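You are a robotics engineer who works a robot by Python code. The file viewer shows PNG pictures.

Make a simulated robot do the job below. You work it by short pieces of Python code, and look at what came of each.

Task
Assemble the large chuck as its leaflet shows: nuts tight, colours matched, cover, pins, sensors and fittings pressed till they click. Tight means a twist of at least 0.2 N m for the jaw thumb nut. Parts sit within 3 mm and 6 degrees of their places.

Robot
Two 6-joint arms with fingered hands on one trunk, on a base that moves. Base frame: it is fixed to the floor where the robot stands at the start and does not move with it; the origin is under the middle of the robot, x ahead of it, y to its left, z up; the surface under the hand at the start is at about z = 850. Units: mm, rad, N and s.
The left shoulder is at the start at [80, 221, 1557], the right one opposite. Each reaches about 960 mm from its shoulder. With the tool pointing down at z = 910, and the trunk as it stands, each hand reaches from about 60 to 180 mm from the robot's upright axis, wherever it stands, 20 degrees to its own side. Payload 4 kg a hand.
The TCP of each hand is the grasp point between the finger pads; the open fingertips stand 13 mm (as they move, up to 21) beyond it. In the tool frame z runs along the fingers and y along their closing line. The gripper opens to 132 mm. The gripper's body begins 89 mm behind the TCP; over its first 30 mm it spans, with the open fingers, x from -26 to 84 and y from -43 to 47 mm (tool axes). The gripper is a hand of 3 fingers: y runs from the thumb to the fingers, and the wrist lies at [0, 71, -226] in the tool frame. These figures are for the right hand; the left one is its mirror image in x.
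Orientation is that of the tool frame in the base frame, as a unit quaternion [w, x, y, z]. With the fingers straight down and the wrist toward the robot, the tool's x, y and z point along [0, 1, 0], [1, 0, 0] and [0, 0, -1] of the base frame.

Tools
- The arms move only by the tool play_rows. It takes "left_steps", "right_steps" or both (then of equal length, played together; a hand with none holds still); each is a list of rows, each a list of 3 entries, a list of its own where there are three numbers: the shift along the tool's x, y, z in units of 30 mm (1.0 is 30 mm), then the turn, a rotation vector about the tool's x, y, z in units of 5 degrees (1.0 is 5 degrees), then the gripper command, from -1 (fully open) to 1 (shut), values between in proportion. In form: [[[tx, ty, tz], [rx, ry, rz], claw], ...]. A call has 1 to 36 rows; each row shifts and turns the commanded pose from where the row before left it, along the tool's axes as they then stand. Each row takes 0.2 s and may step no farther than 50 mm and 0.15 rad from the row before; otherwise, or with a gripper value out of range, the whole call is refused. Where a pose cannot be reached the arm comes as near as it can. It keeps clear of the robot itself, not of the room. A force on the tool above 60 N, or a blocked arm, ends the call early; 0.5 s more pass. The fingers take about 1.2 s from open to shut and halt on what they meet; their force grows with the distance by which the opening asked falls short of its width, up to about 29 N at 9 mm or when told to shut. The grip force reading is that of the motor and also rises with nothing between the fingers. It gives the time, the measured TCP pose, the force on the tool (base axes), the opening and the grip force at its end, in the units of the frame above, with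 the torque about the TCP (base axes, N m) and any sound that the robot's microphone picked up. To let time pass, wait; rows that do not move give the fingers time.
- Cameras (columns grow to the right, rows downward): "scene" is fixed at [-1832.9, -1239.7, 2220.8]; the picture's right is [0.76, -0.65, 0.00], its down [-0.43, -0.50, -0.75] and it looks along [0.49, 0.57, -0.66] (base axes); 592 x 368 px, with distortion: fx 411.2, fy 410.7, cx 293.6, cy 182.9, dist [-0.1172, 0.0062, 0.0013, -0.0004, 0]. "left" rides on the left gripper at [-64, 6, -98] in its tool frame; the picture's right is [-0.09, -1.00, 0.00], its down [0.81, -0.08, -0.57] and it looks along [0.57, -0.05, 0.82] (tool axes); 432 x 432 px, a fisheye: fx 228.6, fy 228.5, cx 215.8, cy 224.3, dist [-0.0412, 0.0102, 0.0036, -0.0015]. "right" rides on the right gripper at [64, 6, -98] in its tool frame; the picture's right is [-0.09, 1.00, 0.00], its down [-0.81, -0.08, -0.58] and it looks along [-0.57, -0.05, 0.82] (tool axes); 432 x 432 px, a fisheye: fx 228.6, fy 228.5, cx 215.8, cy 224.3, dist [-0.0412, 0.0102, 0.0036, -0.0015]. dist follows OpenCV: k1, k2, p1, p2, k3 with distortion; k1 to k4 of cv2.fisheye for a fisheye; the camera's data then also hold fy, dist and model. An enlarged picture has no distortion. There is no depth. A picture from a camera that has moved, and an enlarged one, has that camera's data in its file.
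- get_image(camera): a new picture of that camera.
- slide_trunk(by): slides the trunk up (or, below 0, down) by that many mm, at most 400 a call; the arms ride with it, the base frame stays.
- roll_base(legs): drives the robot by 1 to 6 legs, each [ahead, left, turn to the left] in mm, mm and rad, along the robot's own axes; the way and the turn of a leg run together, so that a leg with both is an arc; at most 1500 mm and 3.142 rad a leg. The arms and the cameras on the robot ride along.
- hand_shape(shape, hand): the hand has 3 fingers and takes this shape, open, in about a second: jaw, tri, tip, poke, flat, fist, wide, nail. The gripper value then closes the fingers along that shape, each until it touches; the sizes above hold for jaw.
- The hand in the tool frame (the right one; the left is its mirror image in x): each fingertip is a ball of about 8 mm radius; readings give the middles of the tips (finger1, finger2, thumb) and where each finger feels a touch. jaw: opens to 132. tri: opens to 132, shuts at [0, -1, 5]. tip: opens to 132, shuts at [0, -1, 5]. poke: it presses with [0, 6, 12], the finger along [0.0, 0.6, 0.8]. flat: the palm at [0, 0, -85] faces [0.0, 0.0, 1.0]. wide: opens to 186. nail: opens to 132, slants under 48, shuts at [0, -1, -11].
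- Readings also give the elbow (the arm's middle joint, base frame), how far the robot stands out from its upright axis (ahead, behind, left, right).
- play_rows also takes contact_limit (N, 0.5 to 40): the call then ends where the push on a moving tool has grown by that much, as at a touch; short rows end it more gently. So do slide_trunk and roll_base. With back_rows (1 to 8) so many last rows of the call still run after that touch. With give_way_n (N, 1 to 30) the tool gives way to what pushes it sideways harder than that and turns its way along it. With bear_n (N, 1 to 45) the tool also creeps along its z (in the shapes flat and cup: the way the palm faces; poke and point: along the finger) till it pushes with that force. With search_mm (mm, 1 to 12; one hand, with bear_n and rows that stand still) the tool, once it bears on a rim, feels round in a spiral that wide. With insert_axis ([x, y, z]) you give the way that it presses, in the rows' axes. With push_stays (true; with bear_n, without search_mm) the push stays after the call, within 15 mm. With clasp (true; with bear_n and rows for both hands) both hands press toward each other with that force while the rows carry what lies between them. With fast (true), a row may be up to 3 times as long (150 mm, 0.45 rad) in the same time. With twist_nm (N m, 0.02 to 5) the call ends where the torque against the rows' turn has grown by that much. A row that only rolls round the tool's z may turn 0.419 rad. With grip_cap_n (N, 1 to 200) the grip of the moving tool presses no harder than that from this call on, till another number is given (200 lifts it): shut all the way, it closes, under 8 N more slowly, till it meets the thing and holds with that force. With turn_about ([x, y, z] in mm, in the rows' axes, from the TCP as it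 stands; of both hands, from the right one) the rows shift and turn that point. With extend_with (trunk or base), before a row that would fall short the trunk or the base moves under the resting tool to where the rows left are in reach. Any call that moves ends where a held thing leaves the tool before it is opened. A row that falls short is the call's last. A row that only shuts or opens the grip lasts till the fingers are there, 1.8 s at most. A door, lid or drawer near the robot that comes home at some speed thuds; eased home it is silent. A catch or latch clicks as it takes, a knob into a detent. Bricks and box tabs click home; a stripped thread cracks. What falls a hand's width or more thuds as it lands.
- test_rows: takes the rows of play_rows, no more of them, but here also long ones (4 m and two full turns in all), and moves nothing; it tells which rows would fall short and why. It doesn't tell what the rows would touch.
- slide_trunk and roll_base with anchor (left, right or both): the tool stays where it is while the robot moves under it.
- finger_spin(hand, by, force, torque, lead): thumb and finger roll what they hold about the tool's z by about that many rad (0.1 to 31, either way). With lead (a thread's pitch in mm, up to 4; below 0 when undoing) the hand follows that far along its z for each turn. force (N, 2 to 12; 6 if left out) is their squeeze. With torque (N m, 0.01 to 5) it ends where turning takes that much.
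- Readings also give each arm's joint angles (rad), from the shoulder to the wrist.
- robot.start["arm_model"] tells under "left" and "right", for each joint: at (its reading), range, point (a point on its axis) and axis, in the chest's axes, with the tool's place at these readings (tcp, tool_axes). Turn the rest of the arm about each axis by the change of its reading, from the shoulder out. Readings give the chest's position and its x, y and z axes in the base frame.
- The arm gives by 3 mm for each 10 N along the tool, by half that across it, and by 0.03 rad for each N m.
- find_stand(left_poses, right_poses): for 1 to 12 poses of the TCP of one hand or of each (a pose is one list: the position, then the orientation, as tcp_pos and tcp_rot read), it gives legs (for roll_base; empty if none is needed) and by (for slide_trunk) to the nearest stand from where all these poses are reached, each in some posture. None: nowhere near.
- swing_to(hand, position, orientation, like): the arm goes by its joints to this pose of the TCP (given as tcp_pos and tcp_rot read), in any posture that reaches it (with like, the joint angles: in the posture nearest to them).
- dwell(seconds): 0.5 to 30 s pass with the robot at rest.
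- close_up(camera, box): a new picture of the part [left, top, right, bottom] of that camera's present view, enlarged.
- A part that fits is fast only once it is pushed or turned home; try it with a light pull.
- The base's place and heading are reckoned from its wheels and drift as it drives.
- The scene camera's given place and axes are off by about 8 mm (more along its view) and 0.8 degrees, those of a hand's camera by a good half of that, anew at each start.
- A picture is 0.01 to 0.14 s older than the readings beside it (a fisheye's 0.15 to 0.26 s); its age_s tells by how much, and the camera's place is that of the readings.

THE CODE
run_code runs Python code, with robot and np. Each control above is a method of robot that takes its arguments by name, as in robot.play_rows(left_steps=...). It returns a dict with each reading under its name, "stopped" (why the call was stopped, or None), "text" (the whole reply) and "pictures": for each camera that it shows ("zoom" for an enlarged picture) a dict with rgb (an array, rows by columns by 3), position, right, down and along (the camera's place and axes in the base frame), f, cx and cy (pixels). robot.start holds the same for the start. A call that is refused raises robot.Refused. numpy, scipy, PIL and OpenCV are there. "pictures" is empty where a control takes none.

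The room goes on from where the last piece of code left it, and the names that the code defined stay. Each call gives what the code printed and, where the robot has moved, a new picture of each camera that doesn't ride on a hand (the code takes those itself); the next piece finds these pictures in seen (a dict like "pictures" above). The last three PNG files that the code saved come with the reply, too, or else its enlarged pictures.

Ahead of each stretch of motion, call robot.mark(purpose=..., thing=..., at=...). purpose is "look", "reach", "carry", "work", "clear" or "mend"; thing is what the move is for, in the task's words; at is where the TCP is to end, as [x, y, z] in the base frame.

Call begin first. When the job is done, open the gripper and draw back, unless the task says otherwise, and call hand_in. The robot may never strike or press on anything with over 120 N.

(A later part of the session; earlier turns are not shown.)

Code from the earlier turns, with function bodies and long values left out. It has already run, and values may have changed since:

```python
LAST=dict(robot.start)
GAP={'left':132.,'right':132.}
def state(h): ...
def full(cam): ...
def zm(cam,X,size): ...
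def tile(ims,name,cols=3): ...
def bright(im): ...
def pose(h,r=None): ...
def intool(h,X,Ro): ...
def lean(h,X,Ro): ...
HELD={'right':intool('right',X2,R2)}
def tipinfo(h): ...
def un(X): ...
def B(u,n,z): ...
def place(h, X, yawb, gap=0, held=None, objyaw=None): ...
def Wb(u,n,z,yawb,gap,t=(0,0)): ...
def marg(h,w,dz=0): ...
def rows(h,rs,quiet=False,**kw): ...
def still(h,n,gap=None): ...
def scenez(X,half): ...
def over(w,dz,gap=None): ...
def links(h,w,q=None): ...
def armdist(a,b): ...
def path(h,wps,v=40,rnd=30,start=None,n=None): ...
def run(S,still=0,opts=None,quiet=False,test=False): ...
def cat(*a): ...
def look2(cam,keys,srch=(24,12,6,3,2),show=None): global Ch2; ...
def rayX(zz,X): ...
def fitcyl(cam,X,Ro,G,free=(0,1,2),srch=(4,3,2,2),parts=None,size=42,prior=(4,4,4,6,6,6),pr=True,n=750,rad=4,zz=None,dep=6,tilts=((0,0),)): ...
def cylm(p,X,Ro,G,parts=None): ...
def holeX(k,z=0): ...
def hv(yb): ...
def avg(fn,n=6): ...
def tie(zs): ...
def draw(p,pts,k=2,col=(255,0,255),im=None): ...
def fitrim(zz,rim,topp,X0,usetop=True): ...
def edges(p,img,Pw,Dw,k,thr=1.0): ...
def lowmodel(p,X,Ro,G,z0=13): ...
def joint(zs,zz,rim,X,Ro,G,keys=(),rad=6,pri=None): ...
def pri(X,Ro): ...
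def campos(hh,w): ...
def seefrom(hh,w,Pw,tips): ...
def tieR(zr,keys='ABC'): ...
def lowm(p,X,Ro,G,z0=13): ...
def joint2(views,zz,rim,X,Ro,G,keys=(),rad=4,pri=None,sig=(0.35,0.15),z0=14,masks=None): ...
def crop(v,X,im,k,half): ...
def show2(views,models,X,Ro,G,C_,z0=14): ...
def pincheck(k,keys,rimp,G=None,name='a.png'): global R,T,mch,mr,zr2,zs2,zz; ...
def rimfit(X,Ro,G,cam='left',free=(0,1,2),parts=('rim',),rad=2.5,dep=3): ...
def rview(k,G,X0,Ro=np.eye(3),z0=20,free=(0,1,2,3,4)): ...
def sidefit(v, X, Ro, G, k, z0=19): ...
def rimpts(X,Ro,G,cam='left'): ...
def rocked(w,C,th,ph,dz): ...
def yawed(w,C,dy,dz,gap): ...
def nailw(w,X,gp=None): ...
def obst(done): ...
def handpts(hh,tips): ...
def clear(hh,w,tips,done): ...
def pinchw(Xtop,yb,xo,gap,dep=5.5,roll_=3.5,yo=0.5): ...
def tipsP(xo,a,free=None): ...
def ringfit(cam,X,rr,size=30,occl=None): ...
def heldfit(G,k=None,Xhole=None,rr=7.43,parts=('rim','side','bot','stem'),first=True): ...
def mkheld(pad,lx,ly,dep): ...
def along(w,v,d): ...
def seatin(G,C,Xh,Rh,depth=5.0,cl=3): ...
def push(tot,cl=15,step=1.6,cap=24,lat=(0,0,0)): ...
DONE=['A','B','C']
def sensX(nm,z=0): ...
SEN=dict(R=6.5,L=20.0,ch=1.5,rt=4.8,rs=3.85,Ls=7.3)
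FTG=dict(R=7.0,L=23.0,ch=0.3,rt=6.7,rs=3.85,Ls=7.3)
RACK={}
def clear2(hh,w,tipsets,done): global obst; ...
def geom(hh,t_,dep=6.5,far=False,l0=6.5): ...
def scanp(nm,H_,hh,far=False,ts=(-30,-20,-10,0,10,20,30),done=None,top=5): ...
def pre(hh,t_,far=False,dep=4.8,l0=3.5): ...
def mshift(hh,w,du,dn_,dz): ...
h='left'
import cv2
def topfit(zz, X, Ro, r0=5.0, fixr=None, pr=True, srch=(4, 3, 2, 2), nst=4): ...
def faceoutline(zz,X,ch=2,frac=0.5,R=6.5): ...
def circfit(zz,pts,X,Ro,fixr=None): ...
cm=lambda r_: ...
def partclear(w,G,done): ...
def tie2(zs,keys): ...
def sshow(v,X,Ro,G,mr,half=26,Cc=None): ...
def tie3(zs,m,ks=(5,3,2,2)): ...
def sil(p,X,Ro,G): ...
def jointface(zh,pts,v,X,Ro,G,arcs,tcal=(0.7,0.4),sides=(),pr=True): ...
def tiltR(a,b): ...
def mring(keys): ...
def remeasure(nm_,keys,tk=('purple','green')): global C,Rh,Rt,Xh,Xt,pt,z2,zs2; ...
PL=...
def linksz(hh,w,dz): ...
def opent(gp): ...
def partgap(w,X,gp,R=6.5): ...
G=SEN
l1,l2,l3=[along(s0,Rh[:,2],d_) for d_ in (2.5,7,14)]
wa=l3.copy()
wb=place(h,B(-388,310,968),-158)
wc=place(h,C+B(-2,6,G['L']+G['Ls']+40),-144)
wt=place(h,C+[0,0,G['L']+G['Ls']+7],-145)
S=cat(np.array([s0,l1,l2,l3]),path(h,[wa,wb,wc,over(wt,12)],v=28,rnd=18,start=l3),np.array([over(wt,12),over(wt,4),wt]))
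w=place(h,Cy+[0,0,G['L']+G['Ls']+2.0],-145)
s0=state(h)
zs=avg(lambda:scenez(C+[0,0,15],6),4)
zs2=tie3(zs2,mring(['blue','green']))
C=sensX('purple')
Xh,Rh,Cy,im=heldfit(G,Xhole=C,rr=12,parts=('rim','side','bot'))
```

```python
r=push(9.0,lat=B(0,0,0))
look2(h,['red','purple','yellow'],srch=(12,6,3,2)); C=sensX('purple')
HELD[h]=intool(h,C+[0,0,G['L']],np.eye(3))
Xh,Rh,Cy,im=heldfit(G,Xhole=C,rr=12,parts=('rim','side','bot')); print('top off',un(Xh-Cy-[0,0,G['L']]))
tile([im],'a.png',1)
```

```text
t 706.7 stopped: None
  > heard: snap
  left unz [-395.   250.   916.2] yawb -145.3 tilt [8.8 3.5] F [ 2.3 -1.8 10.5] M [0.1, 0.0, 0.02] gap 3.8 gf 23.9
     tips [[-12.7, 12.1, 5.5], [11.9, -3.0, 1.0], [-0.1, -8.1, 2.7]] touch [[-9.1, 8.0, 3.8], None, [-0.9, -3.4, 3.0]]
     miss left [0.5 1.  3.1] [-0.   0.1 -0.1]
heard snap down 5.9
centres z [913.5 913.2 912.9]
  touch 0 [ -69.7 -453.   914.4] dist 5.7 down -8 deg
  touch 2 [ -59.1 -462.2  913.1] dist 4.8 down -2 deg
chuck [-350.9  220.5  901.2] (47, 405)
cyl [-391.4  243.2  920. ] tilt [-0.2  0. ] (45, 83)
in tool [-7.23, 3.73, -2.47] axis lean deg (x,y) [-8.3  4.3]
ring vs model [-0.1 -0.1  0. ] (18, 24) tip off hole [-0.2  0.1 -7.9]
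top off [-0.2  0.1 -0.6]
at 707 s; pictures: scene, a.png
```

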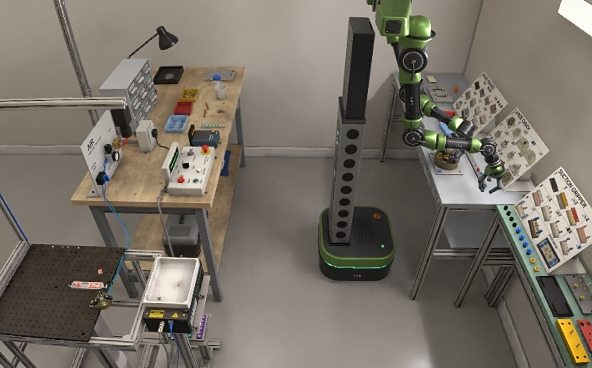

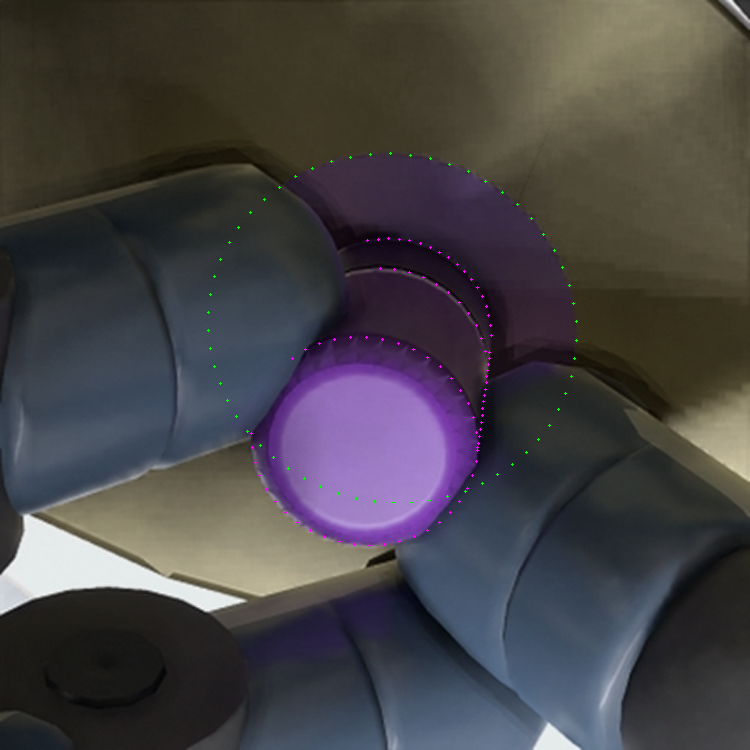

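```python
DONE.append('purple'); RP={}
for k_ in ('red','blue','green'):
    hh,t_,far_,yp,yq,G_=PL[k_]; hd,ts=geom(hh,t_,far=far_); wq=place(hh,sensX(k_,G_['L']),yq,held=hd); wp=place(hh,RACK[k_],yp,held=pre(hh,t_,far_))
    RP[k_]=[links('right',w_) for w_ in (wp,wq,over(wq,70))]; print(k_,[un(p_).round().tolist() for p_ in RP[k_][1][3:]],marg(hh,wp)[0],marg(hh,wq)[0])
for u_,n_,z_,yb in [(-140,240,1000,-150),(-100,240,1000,-150),(-60,240,1000,-150),(-20,240,1000,-160),(-100,240,1000,-180),(-60,240,1000,-180),(-60,180,1000,-170),(-20,200,1000,-180)]:
    w_=Wb(u_,n_,z_,yb,20); Ll=links('left',w_); print((u_,n_,z_,yb),{k_:min(round(armdist(a_,Ll)) for a_ in v) for k_,v in RP.items()},marg('left',w_)[0],[un(p_).round().tolist() for p_ in Ll[3:6]])
s0=state(h); s0[6]=0; Xs_=Cy+[0,0,G['L']]; ty=hv(-145)
for sh in (0,0.8):
  for dz,gp in [(0.5,16.5),(2.5,16.5),(6,16.5),(14,16.5),(28,16.5)]:
    w_=over(along(s0,ty,sh),dz,gp); print(sh,dz,gp,clear2(h,w_,[opent(gp)],[d_ for d_ in DONE if d_!='purple']),partgap(w_,Xs_,gp))
```

```text
red [[-454.0, -46.0, 1187.0], [-387.0, 40.0, 1147.0], [-242.0, 222.0, 1143.0], [-275.0, 251.0, 1088.0], [-296.0, 265.0, 1036.0], [-306.0, 250.0, 917.0]] 0.86 0.48
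blue [[-547.0, -194.0, 1177.0], [-508.0, -96.0, 1129.0], [-423.0, 120.0, 1107.0], [-438.0, 155.0, 1049.0], [-445.0, 174.0, 994.0], [-436.0, 163.0, 875.0]] 0.73 0.81
green [[-507.0, -116.0, 1172.0], [-431.0, -42.0, 1125.0], [-266.0, 121.0, 1107.0], [-261.0, 160.0, 1049.0], [-259.0, 179.0, 994.0], [-265.0, 166.0, 875.0]] 0.43 0.59
(-140, 240, 1000, -150) {'red': 80, 'blue': 259, 'green': 111} 0.57 [[-74.0, -146.0, 1172.0], [-109.0, -35.0, 1164.0], [-175.0, 179.0, 1226.0]]
(-100, 240, 1000, -150) {'red': 116, 'blue': 297, 'green': 144} 0.55 [[-75.0, -156.0, 1172.0], [-95.0, -42.0, 1164.0], [-135.0, 179.0, 1226.0]]
(-60, 240, 1000, -150) {'red': 154, 'blue': 332, 'green': 177} 0.45 [[-79.0, -161.0, 1173.0], [-84.0, -45.0, 1165.0], [-95.0, 179.0, 1226.0]]
(-20, 240, 1000, -160) {'red': 204, 'blue': 370, 'green': 216} 0.1 [[-85.0, -164.0, 1173.0], [-71.0, -49.0, 1165.0], [-44.0, 174.0, 1226.0]]
(-100, 240, 1000, -180) {'red': 142, 'blue': 328, 'green': 170} -0.07 [[-77.0, -170.0, 1174.0], [-85.0, -55.0, 1165.0], [-100.0, 169.0, 1226.0]]
(-60, 240, 1000, -180) {'red': 182, 'blue': 360, 'green': 205} -0.07 [[-83.0, -170.0, 1174.0], [-75.0, -55.0, 1165.0], [-60.0, 169.0, 1226.0]]
(-60, 180, 1000, -170) {'red': 188, 'blue': 354, 'green': 199} 0.01 [[-84.0, -231.0, 1186.0], [-80.0, -116.0, 1173.0], [-72.0, 110.0, 1226.0]]
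(-20, 200, 1000, -180) {'red': 224, 'blue': 391, 'green': 240} 0.11 [[-98.0, -203.0, 1179.0], [-72.0, -90.0, 1169.0], [-20.0, 129.0, 1226.0]]
0 0.5 16.5 ((3.1, 'nutC'), -1.5) [ 8.2 -0.1  6.2]
0 2.5 16.5 ((3.2, 'nutC'), 0.5) [ 8.2 -0.1  6.2]
0 6 16.5 ((3.5, 'nutC'), 4.0) [ 8.2 -0.1  6.2]
0 14 16.5 ((6.5, 'nutA'), 12.0) [8.8 3.2 6.9]
0 28 16.5 ((12.1, 'nutC'), 26.0) [16.5 15.3 15.4]
0.8 0.5 16.5 ((2.8, 'nutC'), -1.5) [8.7 0.7 5.4]
0.8 2.5 16.5 ((2.8, 'nutC'), 0.5) [8.7 0.7 5.4]
0.8 6 16.5 ((3.2, 'nutC'), 4.0) [8.7 0.7 5.4]
0.8 14 16.5 ((6.7, 'nutC'), 12.0) [9.2 3.7 6.2]
0.8 28 16.5 ((11.4, 'nutC'), 26.0) [16.8 15.5 14.9]
at 707 s; pictures: none, as the robot has not moved
```

```python
MISS=B(0.5,1.0,3.1); MISS=B(0.3,0.3,3.3)
R0=np.array([over(along(s0,ty,0.8),dz,16.5) for dz in (0.5,2.5,6,14,28)])
wa=R0[-1].copy(); wa[2]=992; wb=Wb(-55,240,1000,-148,16.5)
Sl=cat(np.vstack([s0,R0]),path('left',[wa,wb],v=40,rnd=22,start=R0[-1]))
print(min(clear2('left',s,[opent(s[6])],DONE)[0] for s in Sl[6:]),min(marg('left',s)[0] for s in Sl),len(Sl))
Sl[1:,:3]+=MISS
nm='red'; PRE=pre('right',-8); wg_=place('right',RACK['red'],140,21,held=PRE); wh=over(wg_,15); sr=state('right'); print(un(wg_[:3]),wg_[3:])
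Sr=path('right',[over(wh,32),wh],v=32,rnd=22); Sr[1:,6]=21 if False else Sr[1:,6]; Sr[:,6]=20
Sr=np.vstack([np.tile(Sr[0],(9,1)),Sr])
for s in Sr[9:]: print(un(s[:3]),s[3:].round(1),clear2('right',s,[opent(s[6])],DONE),marg('right',s)[0])
run(dict(left=Sl,right=Sr),still=3,test=True)
```

```text
(18.4, 'pinC') 0.3 17
[-416.3  387.4  879.4] [100.   -2.1   7.4  21. ]
[-662.1  327.4  933.9] [105.3   0.3   0.2  20. ] ((99, None), 99.0) 0.3
[-645.6  331.5  933.4] [104.9   0.1   0.6  20. ] ((99, None), 99.0) 0.35
[-615.5  338.8  932.5] [104.3  -0.1   1.5  20. ] ((99, None), 99.0) 0.46
[-585.5  346.1  931.6] [103.6  -0.4   2.4  20. ] ((99, None), 99.0) 0.55
[-555.5  353.5  930.6] [103.   -0.7   3.3  20. ] ((99, None), 99.0) 0.64
[-525.5  360.8  929.7] [102.4  -1.    4.2  20. ] ((99, None), 99.0) 0.73
[-495.4  368.1  928.8] [101.7  -1.3   5.1  20. ] ((99, None), 99.0) 0.81
[-465.4  375.5  927.9] [101.1  -1.6   6.   20. ] ((89.0, 'nutA'), 99.0) 0.78
[-435.4  382.8  926.9] [100.4  -1.9   6.9  20. ] ((76.9, 'nutA'), 99.0) 0.75
[-416.3  387.4  908.3] [100.   -2.1   7.4  20. ] ((65.0, 'nutA'), 99.0) 0.78
[-416.3  387.4  894.4] [100.   -2.1   7.4  20. ] ((62.4, 'jawA'), 99.0) 0.82
22 every row is in reach
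left fingertips at the last pose, as now bent (base frame): [[138.0, -182.0, 994.0], [149.0, -208.0, 998.0], [156.0, -197.0, 996.0]]
right fingertips at the last pose, as now bent (base frame): [[15.0, -552.0, 891.0], [38.0, -548.0, 887.0], [33.0, -587.0, 891.0]]
arm distance [154, 153, 153, 153, 153, 154, 158, 185, 222, 258, 282, 296, 311, 325, 339, 354, 346, 321, 308, 310, 310, 310, 310]
left [0.49, 0.48, 0.47, 0.46, 0.44, 0.4, 0.35, 0.3, 0.32, 0.35, 0.39, 0.44, 0.5, 0.57, 0.57, 0.52, 0.46, 0.46, 0.46, 0.46, 0.46, 0.46, 0.46]
right [0.3, 0.3, 0.3, 0.3, 0.3, 0.3, 0.3, 0.3, 0.3, 0.3, 0.35, 0.46, 0.55, 0.64, 0.73, 0.81, 0.78, 0.75, 0.78, 0.82, 0.82, 0.82, 0.82]
at 707 s; pictures: scene
```

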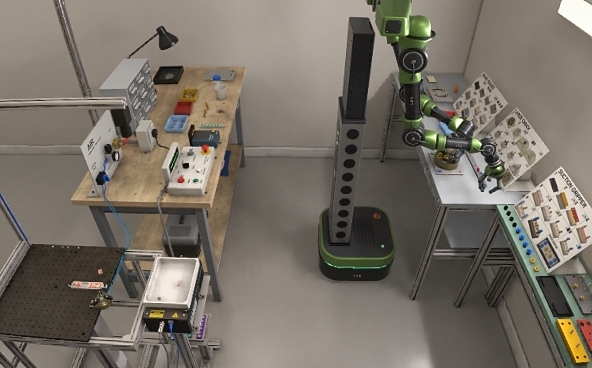

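```python
Sr=path('right',[over(wh,32),over(wh,16)],v=30,rnd=16); Sr=np.vstack([np.tile(Sr[0],(7,1)),Sr,over(wh,6),wh]); Sr[:,6]=20
robot.mark(purpose='reach',thing='red sensor',at=[float(v) for v in wg_[:3]])
r=run(dict(left=Sl,right=Sr),still=2); print(r.get('heard'))
h='right'; G=SEN
X,Ro,im,zz=fitcyl(h,RACK['red'],np.eye(3),SEN,rad=5)
X,Ro,im,zz=fitcyl(h,X,np.eye(3),SEN,rad=1,dep=3)
tile([im],'a.png',1)
```

```text
t 711.8 stopped: None
  left unz [-55.  239.1 999.1] yawb -147.7 tilt [0.1 0.4] F [-0.  0. -0.] M [0.01, 0.01, -0.01] gap 16.3 gf 0.1
  right unz [-414.   388.2  896.5] yawb 140.1 tilt [-2.3  7.3] F [-0.2  0.3  0.1] M [-0.01, -0.01, 0.0] gap 19.9 gf 0.1
     miss left [-0.3 -1.2 -4.2] [0.3 0.1 0.4]
     miss right [2.3 0.8 2.1] [ 0.1 -0.2 -0.1]
None
cyl [-419.3  382.4  882.2] tilt [0. 0.] (78, 120)
cyl [-419.3  382.4  882.4] tilt [0. 0.] (77, 120)
at 712 s; pictures: scene, a.png
```

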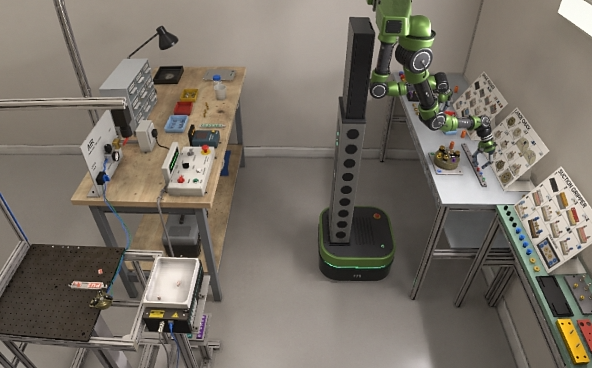

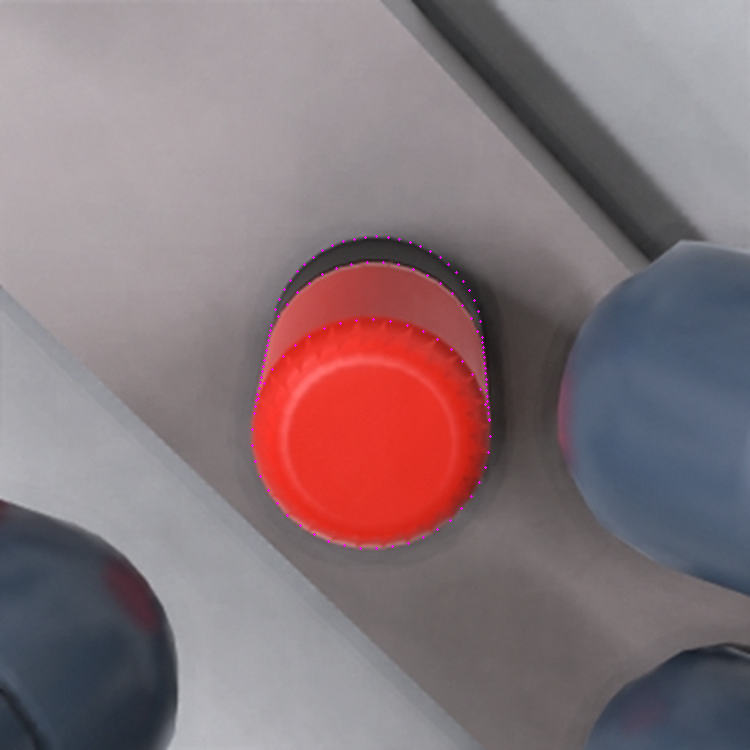

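```python
XS=X.copy(); XS[2]=881.8
w=place(h,XS,140,16.5,held=PRE); print(un(w[:3]),w[3:])
s0=state(h); mid=over(w,8,20)
r=run({h:np.array([s0,mid,over(w,2.5),w])},still=2,opts=dict(contact_limit=4))
X,Ro,im,zz=fitcyl(h,XS,np.eye(3),SEN,rad=2,dep=3); zz_up=zz
a_,b_=lean(h,X,Ro); print(PRE[0].round(2))
tile([im],'a.png',1)
```

```text
[-414.5  387.3  880.4] [100.   -2.1   7.4  16.5]
t 713.1 stopped: None
  right unz [-416.5  388.9  879.2] yawb 139.7 tilt [-2.   7.6] F [ 0.2 -0.5  0.3] M [-0.01, 0.0, 0.0] gap 17.2 gf 0.0
     miss right [-2.   1.6 -1.3] [-0.3  0.1  0.2]
cyl [-420.2  383.8  881.3] tilt [0. 0.] (81, 120)
in tool [6.32, 1.55, -1.26] axis lean deg (x,y) [ 7.8 -0.6]
[ 6.9  0.7 -0.5]
at 713 s; pictures: scene, a.png
```

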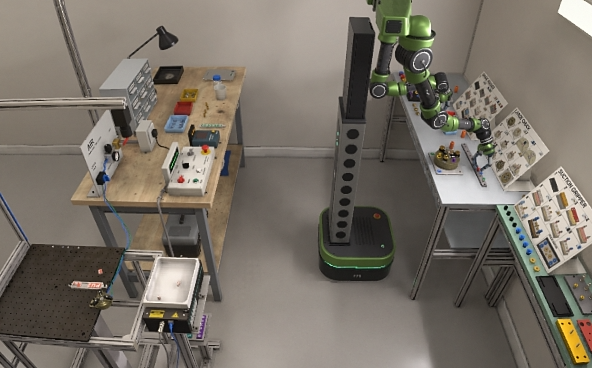

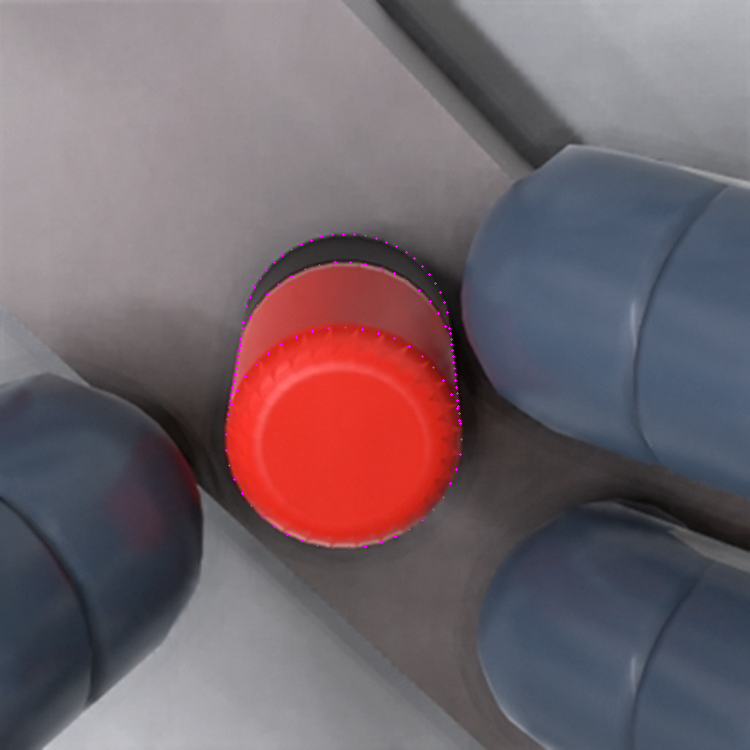

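```python
XS=X.copy()
r=rows(h,still(h,3,0),grip_cap_n=10); GAP[h]=0
tipinfo(h)
HELD[h]=mkheld((6.2,2.4,4.3),7.5,3,5.5)
Xh,Rh,_,im=heldfit(G,parts=('rim','side','bot'))
Xh,Rh,_,im=heldfit(G,parts=('rim','side','bot'),first=False)
print('moved',un(Xh-XS), 'base',un(Xh-Rh[:,2]*G['L']-(XS-[0,0,G['L']])))
tile([im],'a.png',1)
C=sensX('red'); tc=np.array(LAST[h+'_fingertips']); tsets=(tc,(tc+opent(16))/2,opent(16))
for yb in (138,141,144,147,150):
    w=place(h,C+[0,0,G['L']],yb); print(yb,w[4:6].round(1),clear2(h,w,tsets[:1],DONE),clear2(h,w,tsets[2:],DONE),marg(h,w)[0],round(armdist(links('right',w),links('left',state('left')))))
```

```text
t 714.6 stopped: None
  right unz [-416.3  388.9  878.7] yawb 139.7 tilt [-2.   7.7] F [-0.1 -0.1  0.4] M [0.01, 0.01, 0.0] gap 3.7 gf 10.1
     tips [[13.0, 12.9, 5.8], [-11.7, 1.6, 2.9], [0.1, -8.8, 3.5]] touch [[9.3, 8.4, 5.1], None, [3.5, -4.1, 4.3]]
centres z [874.6 874.2 875.4]
  touch 0 [  19.1 -562.3  874.9] dist 5.9 down -2 deg
  touch 2 [  27.  -573.7  875. ] dist 5.9 down 4 deg
cyl [-418.3  382.2  882.3] tilt [ 2.9 -4.2] (54, 88)
in tool [6.27, 3.74, -2.79] axis lean deg (x,y) [8.3 4.4]
cyl [-418.3  382.3  882.2] tilt [ 3. -4.] (51, 87)
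in tool [6.22, 3.69, -2.67] axis lean deg (x,y) [8.1 4.3]
moved [ 1.8 -1.5  0.9] base [ 0.8 -0.1  1. ]
138 [3.2 8.7] ((1.6, 'nutA'), -0.5) ((-0.9, 'nutA'), -1.3) 0.45 180
141 [2.7 8.9] ((3.4, 'nutA'), -0.5) ((1.2, 'nutA'), -1.3) 0.48 180
144 [2.3 9. ] ((3.9, 'nutB'), -0.5) ((2.3, 'nutB'), -1.3) 0.51 181
147 [1.8 9.1] ((3.0, 'nutB'), -0.5) ((1.1, 'nutB'), -1.3) 0.54 181
150 [1.3 9.2] ((2.1, 'nutB'), -0.5) ((-0.1, 'nutB'), -1.3) 0.56 182
at 715 s; pictures: scene, a.png
```

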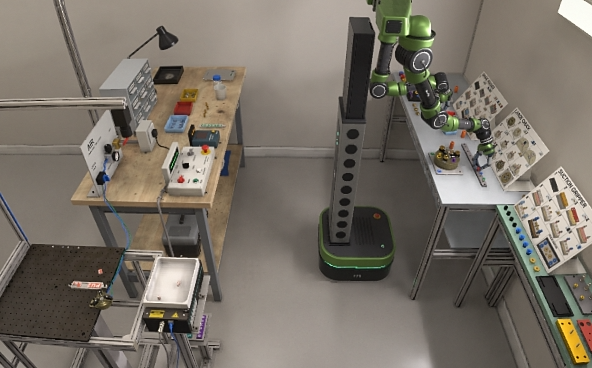

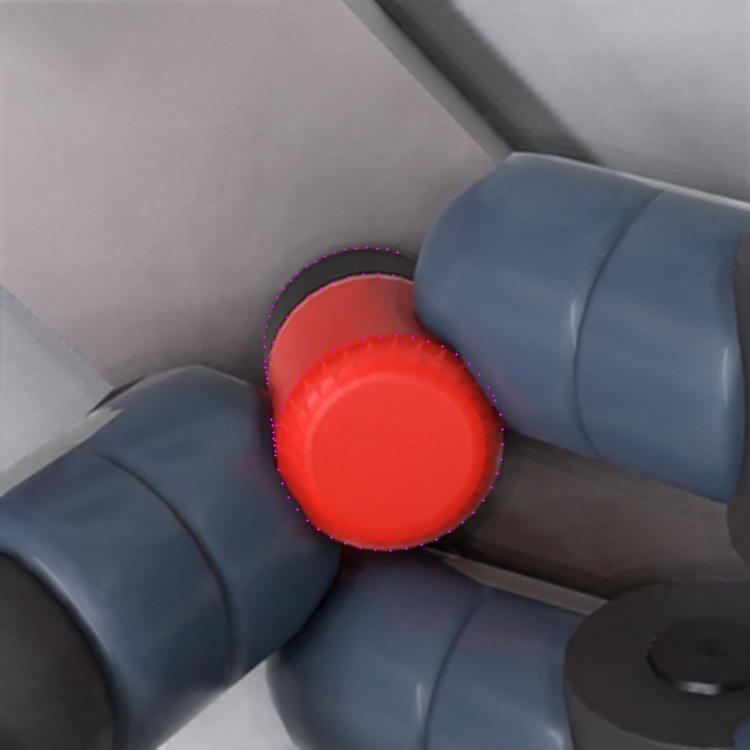

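```python
s0=state(h); s0[6]=0; YB=143.5
wt=place(h,C+[0,0,G['L']+G['Ls']+7.5],YB); print(un(wt[:3]),wt[3:])
l1,l2,l3=[along(s0,Rh[:,2],d_) for d_ in (2.5,7,14)]
wa=l3.copy(); wa[2]=922
wb=place(h,B(-335,312,972),142); wc=place(h,C+B(1,6,G['L']+G['Ls']+40),YB)
S=cat(np.array([s0,l1,l2,l3]),path(h,[wa,wb,wc,over(wt,12)],v=28,rnd=18,start=l3),np.array([over(wt,12),over(wt,4),wt]))
cl_=min(clear2(h,s,tsets[:1],DONE)[0] for s in S); pc_=min(partclear(s,G,DONE) for s in S[:-3]); print(cl_,pc_,min(marg(h,s)[0] for s in S),min(round(armdist(links('right',s),links('left',state('left')))) for s in S))
assert cl_[0]>7 and pc_[0]>14
robot.mark(purpose='carry',thing='red sensor',at=[float(v) for v in place(h,C+[0,0,G['L']],YB)[:3]])
r=run({h:S},still=3); tipinfo(h)
look2(h,['red','purple','yellow'],srch=(24,12,6,3,2)); C=sensX('red')
Xh,Rh,Cy,im=heldfit(G,Xhole=C,rr=12,parts=('rim','side','bot'))
tile([im,cv2.resize(bright(full(h)['rgb']),(750,750))],'a.png',2)
```

```text
[-308.5  250.1  931.6] [103.5   2.3   9.    0. ]
(9.0, 'nutB') (17.7, 'nutA') 0.42 171
t 718.4 stopped: None
  right unz [-307.6  250.2  932.2] yawb 143.5 tilt [2.4 8.7] F [ 0.1 -0.  -0.1] M [0.01, 0.02, -0.01] gap 3.7 gf 10.1
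     tips [[11.3, 12.5, 6.4], [-11.7, 1.6, 2.9], [0.0, -9.9, 2.8]] touch [[8.7, 8.4, 5.1], None, [2.8, -4.1, 4.3]]
     miss right [0.9 0.1 0.6] [ 0.   0.1 -0.3]
centres z [928.4 927.9 928.7]
  touch 0 [ -17.1 -390.2  929. ] dist 5.0 down -7 deg
  touch 2 [  -8.4 -401.   928. ] dist 6.6 down 6 deg
chuck [-349.3  222.   903.3] (78, 405)
cyl [-309.6  244.6  933.9] tilt [-0.3 -0.3] (42, 84)
in tool [5.09, 3.46, -0.78] axis lean deg (x,y) [8.2 4.4]
ring vs model [-0.   0.1  0. ] (18, 28) tip off hole [ 0.2 -0.8  3.9]
at 718 s; pictures: scene, a.png
```

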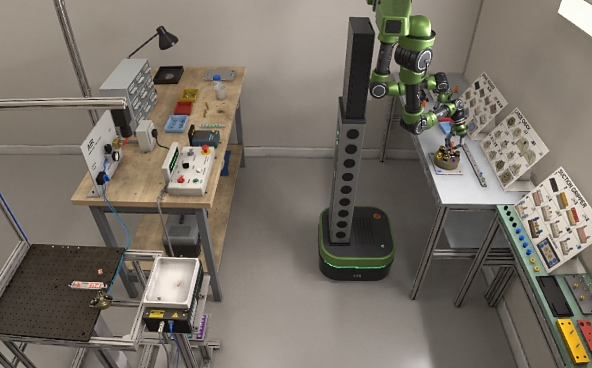

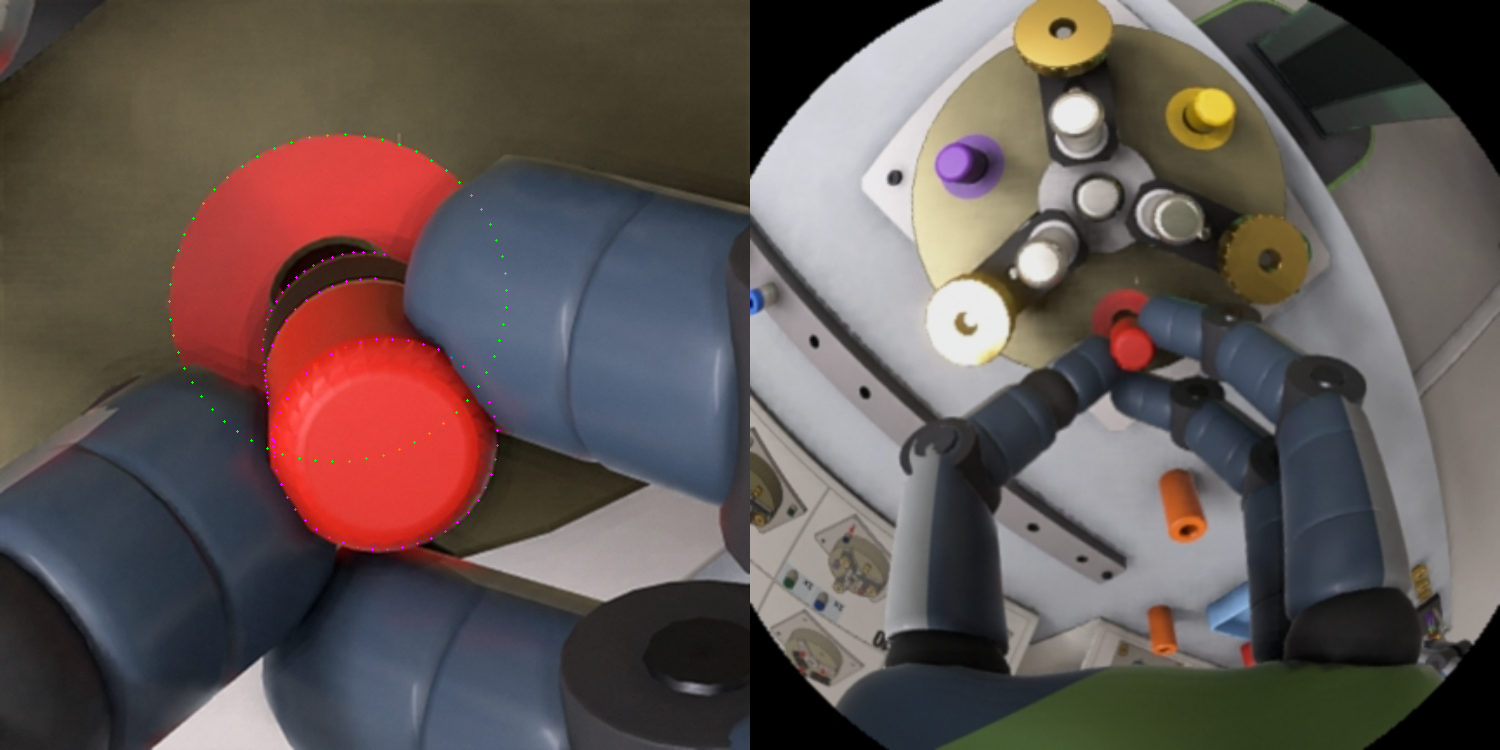

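```python
o=np.array(full(h)['position']); d=(Xh-o)/np.linalg.norm(Xh-o); Xh=Xh-d*0.9; HELD[h]=lean(h,Xh,Rh); print(un(Xh-Rh[:,2]*(G['L']+G['Ls'])-Cy))
robot.mark(purpose='work',thing='red sensor',at=[float(v) for v in pose(h)[0]-[0,0,12]])
r=seatin(G,Cy,Xh,Rh,depth=4.5); tipinfo(h)
look2(h,['red','purple','yellow'],srch=(12,6,3,2)); C=sensX('red')
Xh,Rh,Cy,im=heldfit(G,Xhole=C,rr=12,parts=('rim','side','bot')); print('top off',un(Xh-Cy-[0,0,G['L']]))
tile([im],'a.png',1)
```

```text
in tool [5.54, 3.48, -1.56] axis lean deg (x,y) [8.2 4.4]
[-0.2 -0.9  4.7]
t 720.2 stopped: None
  right unz [-306.5  249.6  922. ] yawb 143.4 tilt [2.3 8.6] F [-0.1  2.1  0.9] M [-0.03, 0.01, -0.02] gap 3.2 gf 9.8
     tips [[11.3, 12.5, 6.4], [-12.6, 1.4, 3.1], [-1.3, -10.6, 4.2]] touch [[8.8, 7.2, 5.0], None, [2.4, -4.3, 4.0]]
     miss right [ 1.  -1.6 -1. ] [-0.1 -0.1 -0.1]
None down 10.2 of 4.7 to the mouth
centres z [918.2 917.4 916.9]
  touch 0 [ -16.7 -390.1  918.8] dist 6.0 down -6 deg
  touch 2 [  -7.8 -399.8  918.1] dist 7.3 down -9 deg
chuck [-348.7  221.3  901.9] (52, 405)
cyl [-309.6  244.2  925.4] tilt [-1.8 -0.6] (56, 93)
in tool [6.08, 2.68, -2.35] axis lean deg (x,y) [9.6 3.6]
ring vs model [0.  0.1 0. ] (18, 23) tip off hole [ 0.2 -0.4 -3.3]
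top off [-0.6 -0.7  4. ]
at 720 s; pictures: scene, a.png
```

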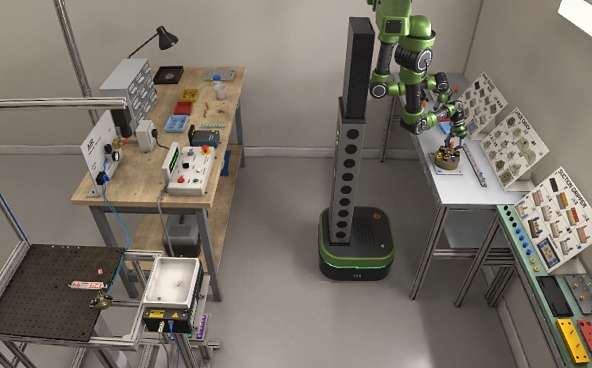

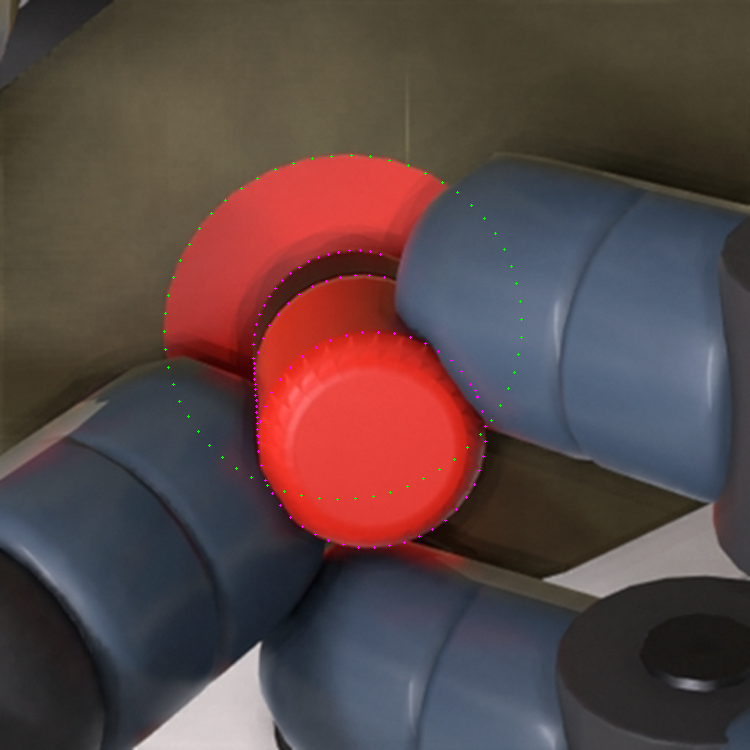

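```python
r=push(9.5,lat=B(0.6,0,0))
look2(h,['red','purple','yellow'],srch=(12,6,3,2)); C=sensX('red')
HELD[h]=intool(h,C+[0,0,G['L']],np.eye(3))
Xh,Rh,Cy,im=heldfit(G,Xhole=C,rr=12,parts=('rim','side','bot')); print('top off',un(Xh-Cy-[0,0,G['L']]))
tile([im],'a.png',1)
```

```text
t 722.4 stopped: None
  > heard: snap
  right unz [-308.2  251.7  916.2] yawb 143.6 tilt [2.2 8.7] F [-3.3  3.4 10.1] M [-0.01, 0.04, 0.03] gap 3.8 gf 24.4
     tips [[12.1, 11.3, 5.1], [-12.0, -3.1, 1.6], [-0.1, -8.7, 3.7]] touch [[9.0, 7.6, 4.5], None, [1.5, -4.2, 3.1]]
     miss right [-2.3  2.2  3.6] [ 0.1 -0.1  0.1]
heard snap down 5.9
centres z [913.6 912.7 911.9]
  touch 0 [ -16.3 -392.5  913.5] dist 4.9 down 1 deg
  touch 2 [  -6.2 -402.2  913. ] dist 4.8 down -14 deg
chuck [-350.6  222.8  901.9] (53, 405)
cyl [-311.1  245.8  921.9] tilt [-0.7 -1.1] (45, 81)
in tool [6.56, 3.4, -4.6] axis lean deg (x,y) [9.1 4.7]
ring vs model [-0.  0.  0.] (12, 19) tip off hole [ 0.   0.1 -6.7]
top off [-0.3 -0.4  0.5]
at 722 s; pictures: scene, a.png
```

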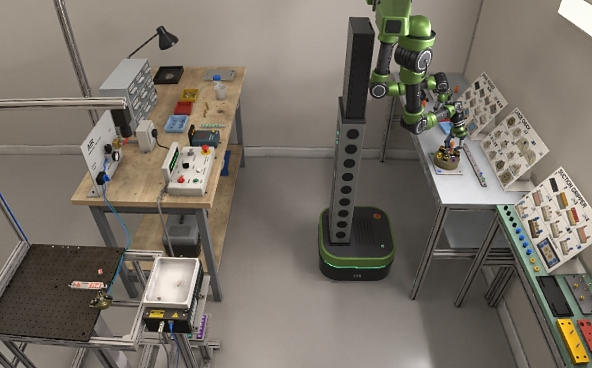

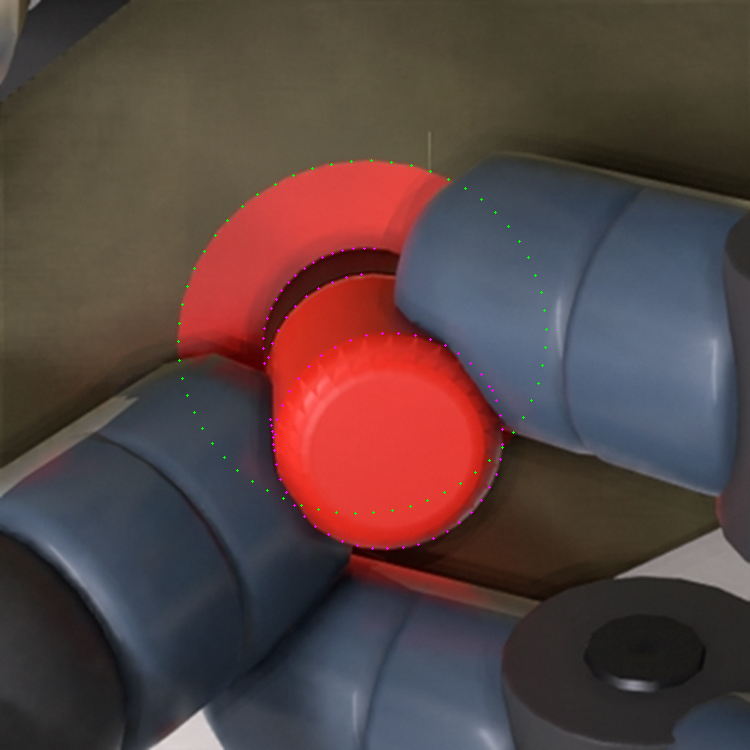

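```python
DONE.append('red')
for k_ in ('blue','green'):
    for far_ in (False,True):
        for t_ in (0,-6):
            hd,ts=geom('right',t_,far=far_); out=[]
            for yb in range(100,221,10):
                wq=place('right',sensX(k_,FTG['L']),yb,held=hd); c_=min(clear('right',wq,tt,DONE) for tt in ts); out.append('%d:%s/%s/%.2f'%(yb,c_[0],clear2('right',wq,ts,DONE)[1],marg('right',wq)[0]))
            print(k_,'far' if far_ else 'near',t_,' '.join(out))
print(FTG)
```

```text
blue near 0 100:-14.9/-39.7/0.34 110:-12.6/-39.7/0.43 120:-8.5/-39.7/0.52 130:-3.4/99.0/0.62 140:-0.4/99.0/0.71 150:0.6/99.0/0.81 160:0.6/99.0/0.76 170:0.3/99.0/0.57 180:-7.6/99.0/0.35 190:-12.9/-23.5/0.11 200:-16.5/-26.4/-0.14 210:-18.0/-29.8/0.12 220:-21.7/-29.8/0.37
blue near -6 100:-16.9/-42.7/0.26 110:-14.9/-42.7/0.35 120:-10.8/-40.0/0.44 130:-6.1/10.6/0.54 140:-2.0/42.7/0.64 150:0.5/99.0/0.74 160:0.5/99.0/0.83 170:-2.5/44.9/0.66 180:-9.5/-11.0/0.47 190:-13.9/-22.4/0.24 200:-16.7/-27.3/-0.02 210:-22.2/-29.1/0.03 220:-18.5/-29.1/0.33
blue far 0 100:-3.1/99.0/0.38 110:1.7/99.0/0.47 120:7.0/99.0/0.58 130:11.9/99.0/0.68 140:14.8/99.0/0.79 150:16.8/99.0/0.82 160:18.8/99.0/0.71 170:15.9/99.0/0.49 180:8.1/99.0/0.24 190:-0.3/99.0/-0.01 200:-8.1/-7.1/-0.01 210:-12.6/-18.0/0.24 220:-15.4/-26.2/0.46
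blue far -6 100:-1.7/99.0/0.41 110:3.5/99.0/0.52 120:8.4/99.0/0.64 130:12.7/99.0/0.77 140:14.8/99.0/0.80 150:16.7/99.0/0.79 160:18.8/99.0/0.74 170:17.8/99.0/0.47 180:11.3/99.0/0.18 190:3.4/99.0/-0.12 200:-4.3/99.0/0.12 210:-10.7/-13.9/0.36 220:-13.9/-22.4/0.57
green near 0 100:-18.0/-29.8/0.20 110:-18.9/-29.8/0.27 120:-22.1/-29.8/0.35 130:-18.0/-26.4/0.44 140:-15.3/-23.5/0.53 150:-12.6/-18.0/0.62 160:-7.3/-4.4/0.71 170:0.5/99.0/0.80 180:8.9/99.0/0.78 190:16.6/99.0/0.59 200:18.6/99.0/0.38 210:16.6/99.0/0.15 220:14.6/99.0/-0.09
green near -6 100:-17.5/-29.1/0.14 110:-19.9/-29.1/0.21 120:-20.8/-27.3/0.29 130:-16.7/-25.5/0.37 140:-13.9/-22.4/0.46 150:-10.1/-11.0/0.55 160:-3.6/99.0/0.65 170:4.2/99.0/0.74 180:12.0/99.0/0.83 190:18.4/99.0/0.66 200:18.6/99.0/0.47 210:16.5/99.0/0.25 220:14.6/99.0/-0.00
green far 0 100:-12.6/-18.0/0.21 110:-15.3/-23.5/0.29 120:-18.0/-26.4/0.37 130:-18.5/-29.8/0.47 140:-22.4/-29.8/0.57 150:-18.0/-29.8/0.66 160:-16.1/-26.4/0.76 170:-12.6/-20.8/0.86 180:-6.9/99.0/0.74 190:1.0/99.0/0.53 200:0.5/99.0/0.30 210:0.7/99.0/0.05 220:-0.6/99.0/-0.09
green far -6 100:-10.0/-11.0/0.21 110:-13.9/-22.4/0.30 120:-16.7/-25.5/0.40 130:-17.4/-27.3/0.51 140:-19.3/-29.1/0.62 150:-21.4/-29.1/0.74 160:-16.7/-25.5/0.85 170:-13.9/-22.4/0.96 180:-8.9/-11.0/0.78 190:-1.8/99.0/0.53 200:0.5/99.0/0.26 210:0.5/99.0/-0.02 220:-2.5/42.7/0.01
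{'R': 7.0, 'L': 19.8, 'ch': 0.3, 'rt': 6.7, 'rs': 3.85, 'Ls': 7.3}
at 722 s; pictures: none, as the robot has not moved
```

```python
s0=state(h); s0[6]=0; Xs_=Cy+[0,0,G['L']]; ty=hv(143.5)
for sh in (0,0.8):
  for dz,gp in [(0.5,16.5),(6,16.5),(14,16.5)]:
    w_=over(along(s0,ty,sh),dz,gp); print(sh,dz,gp,clear2(h,w_,[opent(gp)],[d_ for d_ in DONE if d_!='red']),partgap(w_,Xs_,gp))
nm='blue'; PRE=pre('right',0,far=True,dep=4.3); wg_=place('right',RACK['blue'],152,21,held=PRE); wh=over(wg_,15); print(un(wg_[:3]),wg_[3:])
MISS=B(-0.3,-0.3,3.3)
R0=np.array([over(along(s0,ty,0.8),dz,16.5) for dz in (1,3,7,15,29)])
wa=R0[-1].copy(); wa[2]=975; wb=Wb(-365,315,972,147,21,(s0[4:6]+wg_[4:6])/2)
S=cat(np.vstack([s0,R0]),path(h,[wa,wb,over(wh,34),over(wh,16)],v=32,rnd=18,start=R0[-1]),np.array([over(wh,16),over(wh,6),wh])); S[1:8,6]=16.5; S[8:,6]=21
for s in S: print(un(s[:3]),s[3:].round(1),clear2(h,s,[opent(s[6])],DONE),marg(h,s)[0])
S[1:,:3]+=MISS
run({h:S},still=2,test=True)
```

```text
0 0.5 16.5 ((1.7, 'nutB'), -2.1) [1.1 7.3 5.2]
0 6 16.5 ((2.0, 'nutB'), 3.4) [1.1 7.3 5.2]
0 14 16.5 ((4.9, 'nutA'), 11.4) [3.5 7.7 5.8]
0.8 0.5 16.5 ((1.3, 'nutB'), -2.1) [1.8 7.8 4.4]
0.8 6 16.5 ((1.6, 'nutB'), 3.4) [1.8 7.8 4.4]
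0.8 14 16.5 ((5.1, 'nutB'), 11.4) [4.  8.2 5. ]
[-473.1  380.9  880.8] [112.    3.6   0.5  21. ]
[-308.2  251.7  916.2] [103.6   2.2   8.7   0. ] ((-5.6, 'red'), -2.6) 0.51
[-307.7  251.1  917.2] [103.6   2.2   8.7  16.5] ((1.3, 'nutB'), -1.6) 0.51
[-307.7  251.1  919.2] [103.6   2.2   8.7  16.5] ((1.4, 'nutB'), 0.4) 0.5
[-307.7  251.1  923.2] [103.6   2.2   8.7  16.5] ((1.6, 'red'), 4.4) 0.49
[-307.7  251.1  931.2] [103.6   2.2   8.7  16.5] ((4.1, 'red'), 12.4) 0.47
[-307.7  251.1  945.2] [103.6   2.2   8.7  16.5] ((10.4, 'nutB'), 26.4) 0.44
[-307.8  251.1  960.9] [103.6   2.2   8.7  16.5] ((18.0, 'nutA'), 42.1) 0.4
[-321.7  266.6  974.3] [104.4   2.4   7.7  16.5] ((18.7, 'pinA'), 55.5) 0.42
[-340.7  287.9  973.3] [105.5   2.6   6.3  21. ] ((15.5, 'pinA'), 55.9) 0.49
[-360.1  308.9  971.9] [106.7   2.8   5.   21. ] ((23.0, 'nutA'), 56.5) 0.56
[-382.2  325.5  965.3] [107.8   3.    3.9  21. ] ((30.2, 'nutA'), 75.9) 0.63
[-405.4  339.6  956.3] [108.9   3.2   3.1  21. ] ((41.9, 'nutA'), 99.0) 0.71
[-428.5  353.7  947.2] [109.9   3.3   2.2  21. ] ((58.5, 'nutA'), 99.0) 0.72
[-451.7  367.9  938.2] [111.    3.4   1.3  21. ] ((80.6, 'nutA'), 99.0) 0.67
[-472.4  380.5  924.6] [112.    3.6   0.5  21. ] ((99, None), 99.0) 0.62
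[-473.1  380.9  911.8] [112.    3.6   0.5  21. ] ((96.8, 'nutA'), 99.0) 0.64
[-473.1  380.9  901.8] [112.    3.6   0.5  21. ] ((94.5, 'jawA'), 99.0) 0.65
[-473.1  380.9  895.8] [112.    3.6   0.5  21. ] ((93.3, 'jawA'), 99.0) 0.66
19 every row is in reach
right fingertips at the last pose, as now bent (base frame): [[-31.0, -598.0, 890.0], [-3.0, -604.0, 894.0], [-12.0, -613.0, 891.0]]
right [0.51, 0.5, 0.49, 0.49, 0.47, 0.43, 0.4, 0.41, 0.48, 0.55, 0.62, 0.7, 0.72, 0.66, 0.62, 0.63, 0.65, 0.66, 0.66, 0.66]
at 722 s; pictures: scene
```

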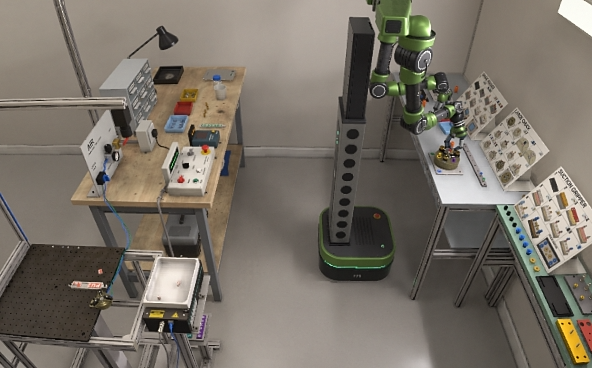

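```python
S[1:8,6]=16
robot.mark(purpose='reach',thing='blue fitting',at=[float(v) for v in wg_[:3]])
r=run({h:S},still=2); print(r.get('heard'))
G=FTG
X,Ro,im,zz=fitcyl(h,RACK['blue'],np.eye(3),G,rad=5)
X,Ro,im,zz=fitcyl(h,X,np.eye(3),G,rad=1,dep=3)
tile([im,cv2.resize(bright(zm(h,X-[0,0,8],30)['rgb']),(750,750))],'a.png',2)
```

```text
t 726.3 stopped: None
  right unz [-473.5  377.9  895. ] yawb 151.8 tilt [3.8 0.7] F [-0.   0.2 -0.2] M [0.01, -0.02, 0.02] gap 20.0 gf 0.0
     miss right [-0.1 -2.7 -4.1] [-0.2  0.3  0.2]
None
cyl [-464.3  381.7  881.1] tilt [0. 0.] (31, 107)
cyl [-465.3  381.1  882.6] tilt [0. 0.] (74, 107)
at 726 s; pictures: scene, a.png
```

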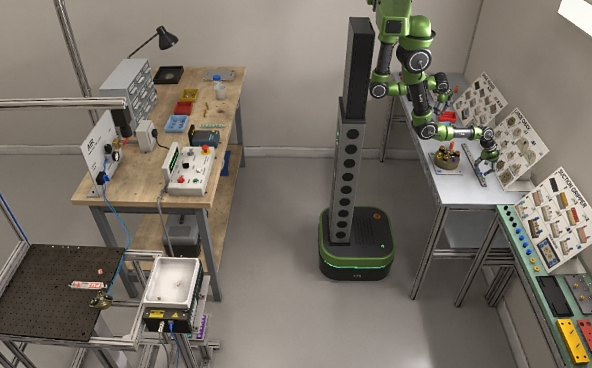

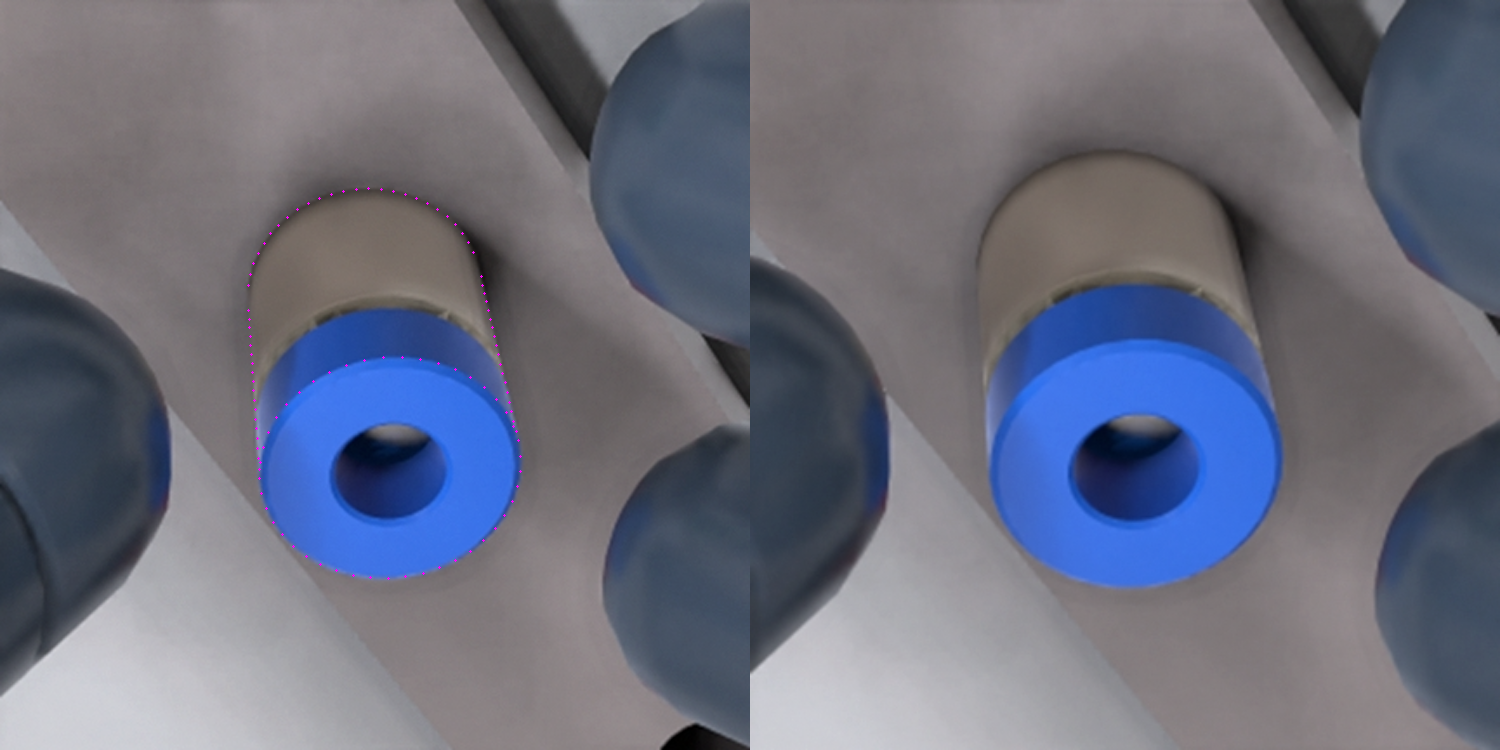

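```python
o=np.array(zz['position']); XS=o+(X-o)*(882.0-o[2])/(X[2]-o[2])
w=place(h,XS,152,17.5,held=PRE); print(un(w[:3]),w[3:])
s0=state(h); mid=over(w,8,21)
r=run({h:np.array([s0,mid,over(w,2.5),w])},still=2,opts=dict(contact_limit=4))
X,Ro,im,zz=fitcyl(h,XS,np.eye(3),G,rad=2,dep=3)
X,Ro,im,zz=fitcyl(h,X,np.eye(3),G,rad=0.8,dep=3); zz_up=zz
a_,b_=lean(h,X,Ro); print(PRE[0].round(2))
tile([im],'a.png',1)
```

```text
[-471.   379.3  881.8] [112.    3.6   0.5  17.5]
t 727.5 stopped: None
  right unz [-471.2  381.   882.5] yawb 152.3 tilt [3.5 0.5] F [-0.1  0.3  0.4] M [0.01, 0.0, 0.0] gap 17.9 gf 0.0
     miss right [-0.2  1.8  0.7] [ 0.3 -0.  -0. ]
cyl [-464.1  383.5  881.9] tilt [0. 0.] (43, 107)
cyl [-464.1  383.5  881.9] tilt [0. 0.] (36, 107)
in tool [-7.49, 1.08, 0.82] axis lean deg (x,y) [-0.9  3.4]
[-6.4  1.1  0. ]
at 728 s; pictures: scene, a.png
```

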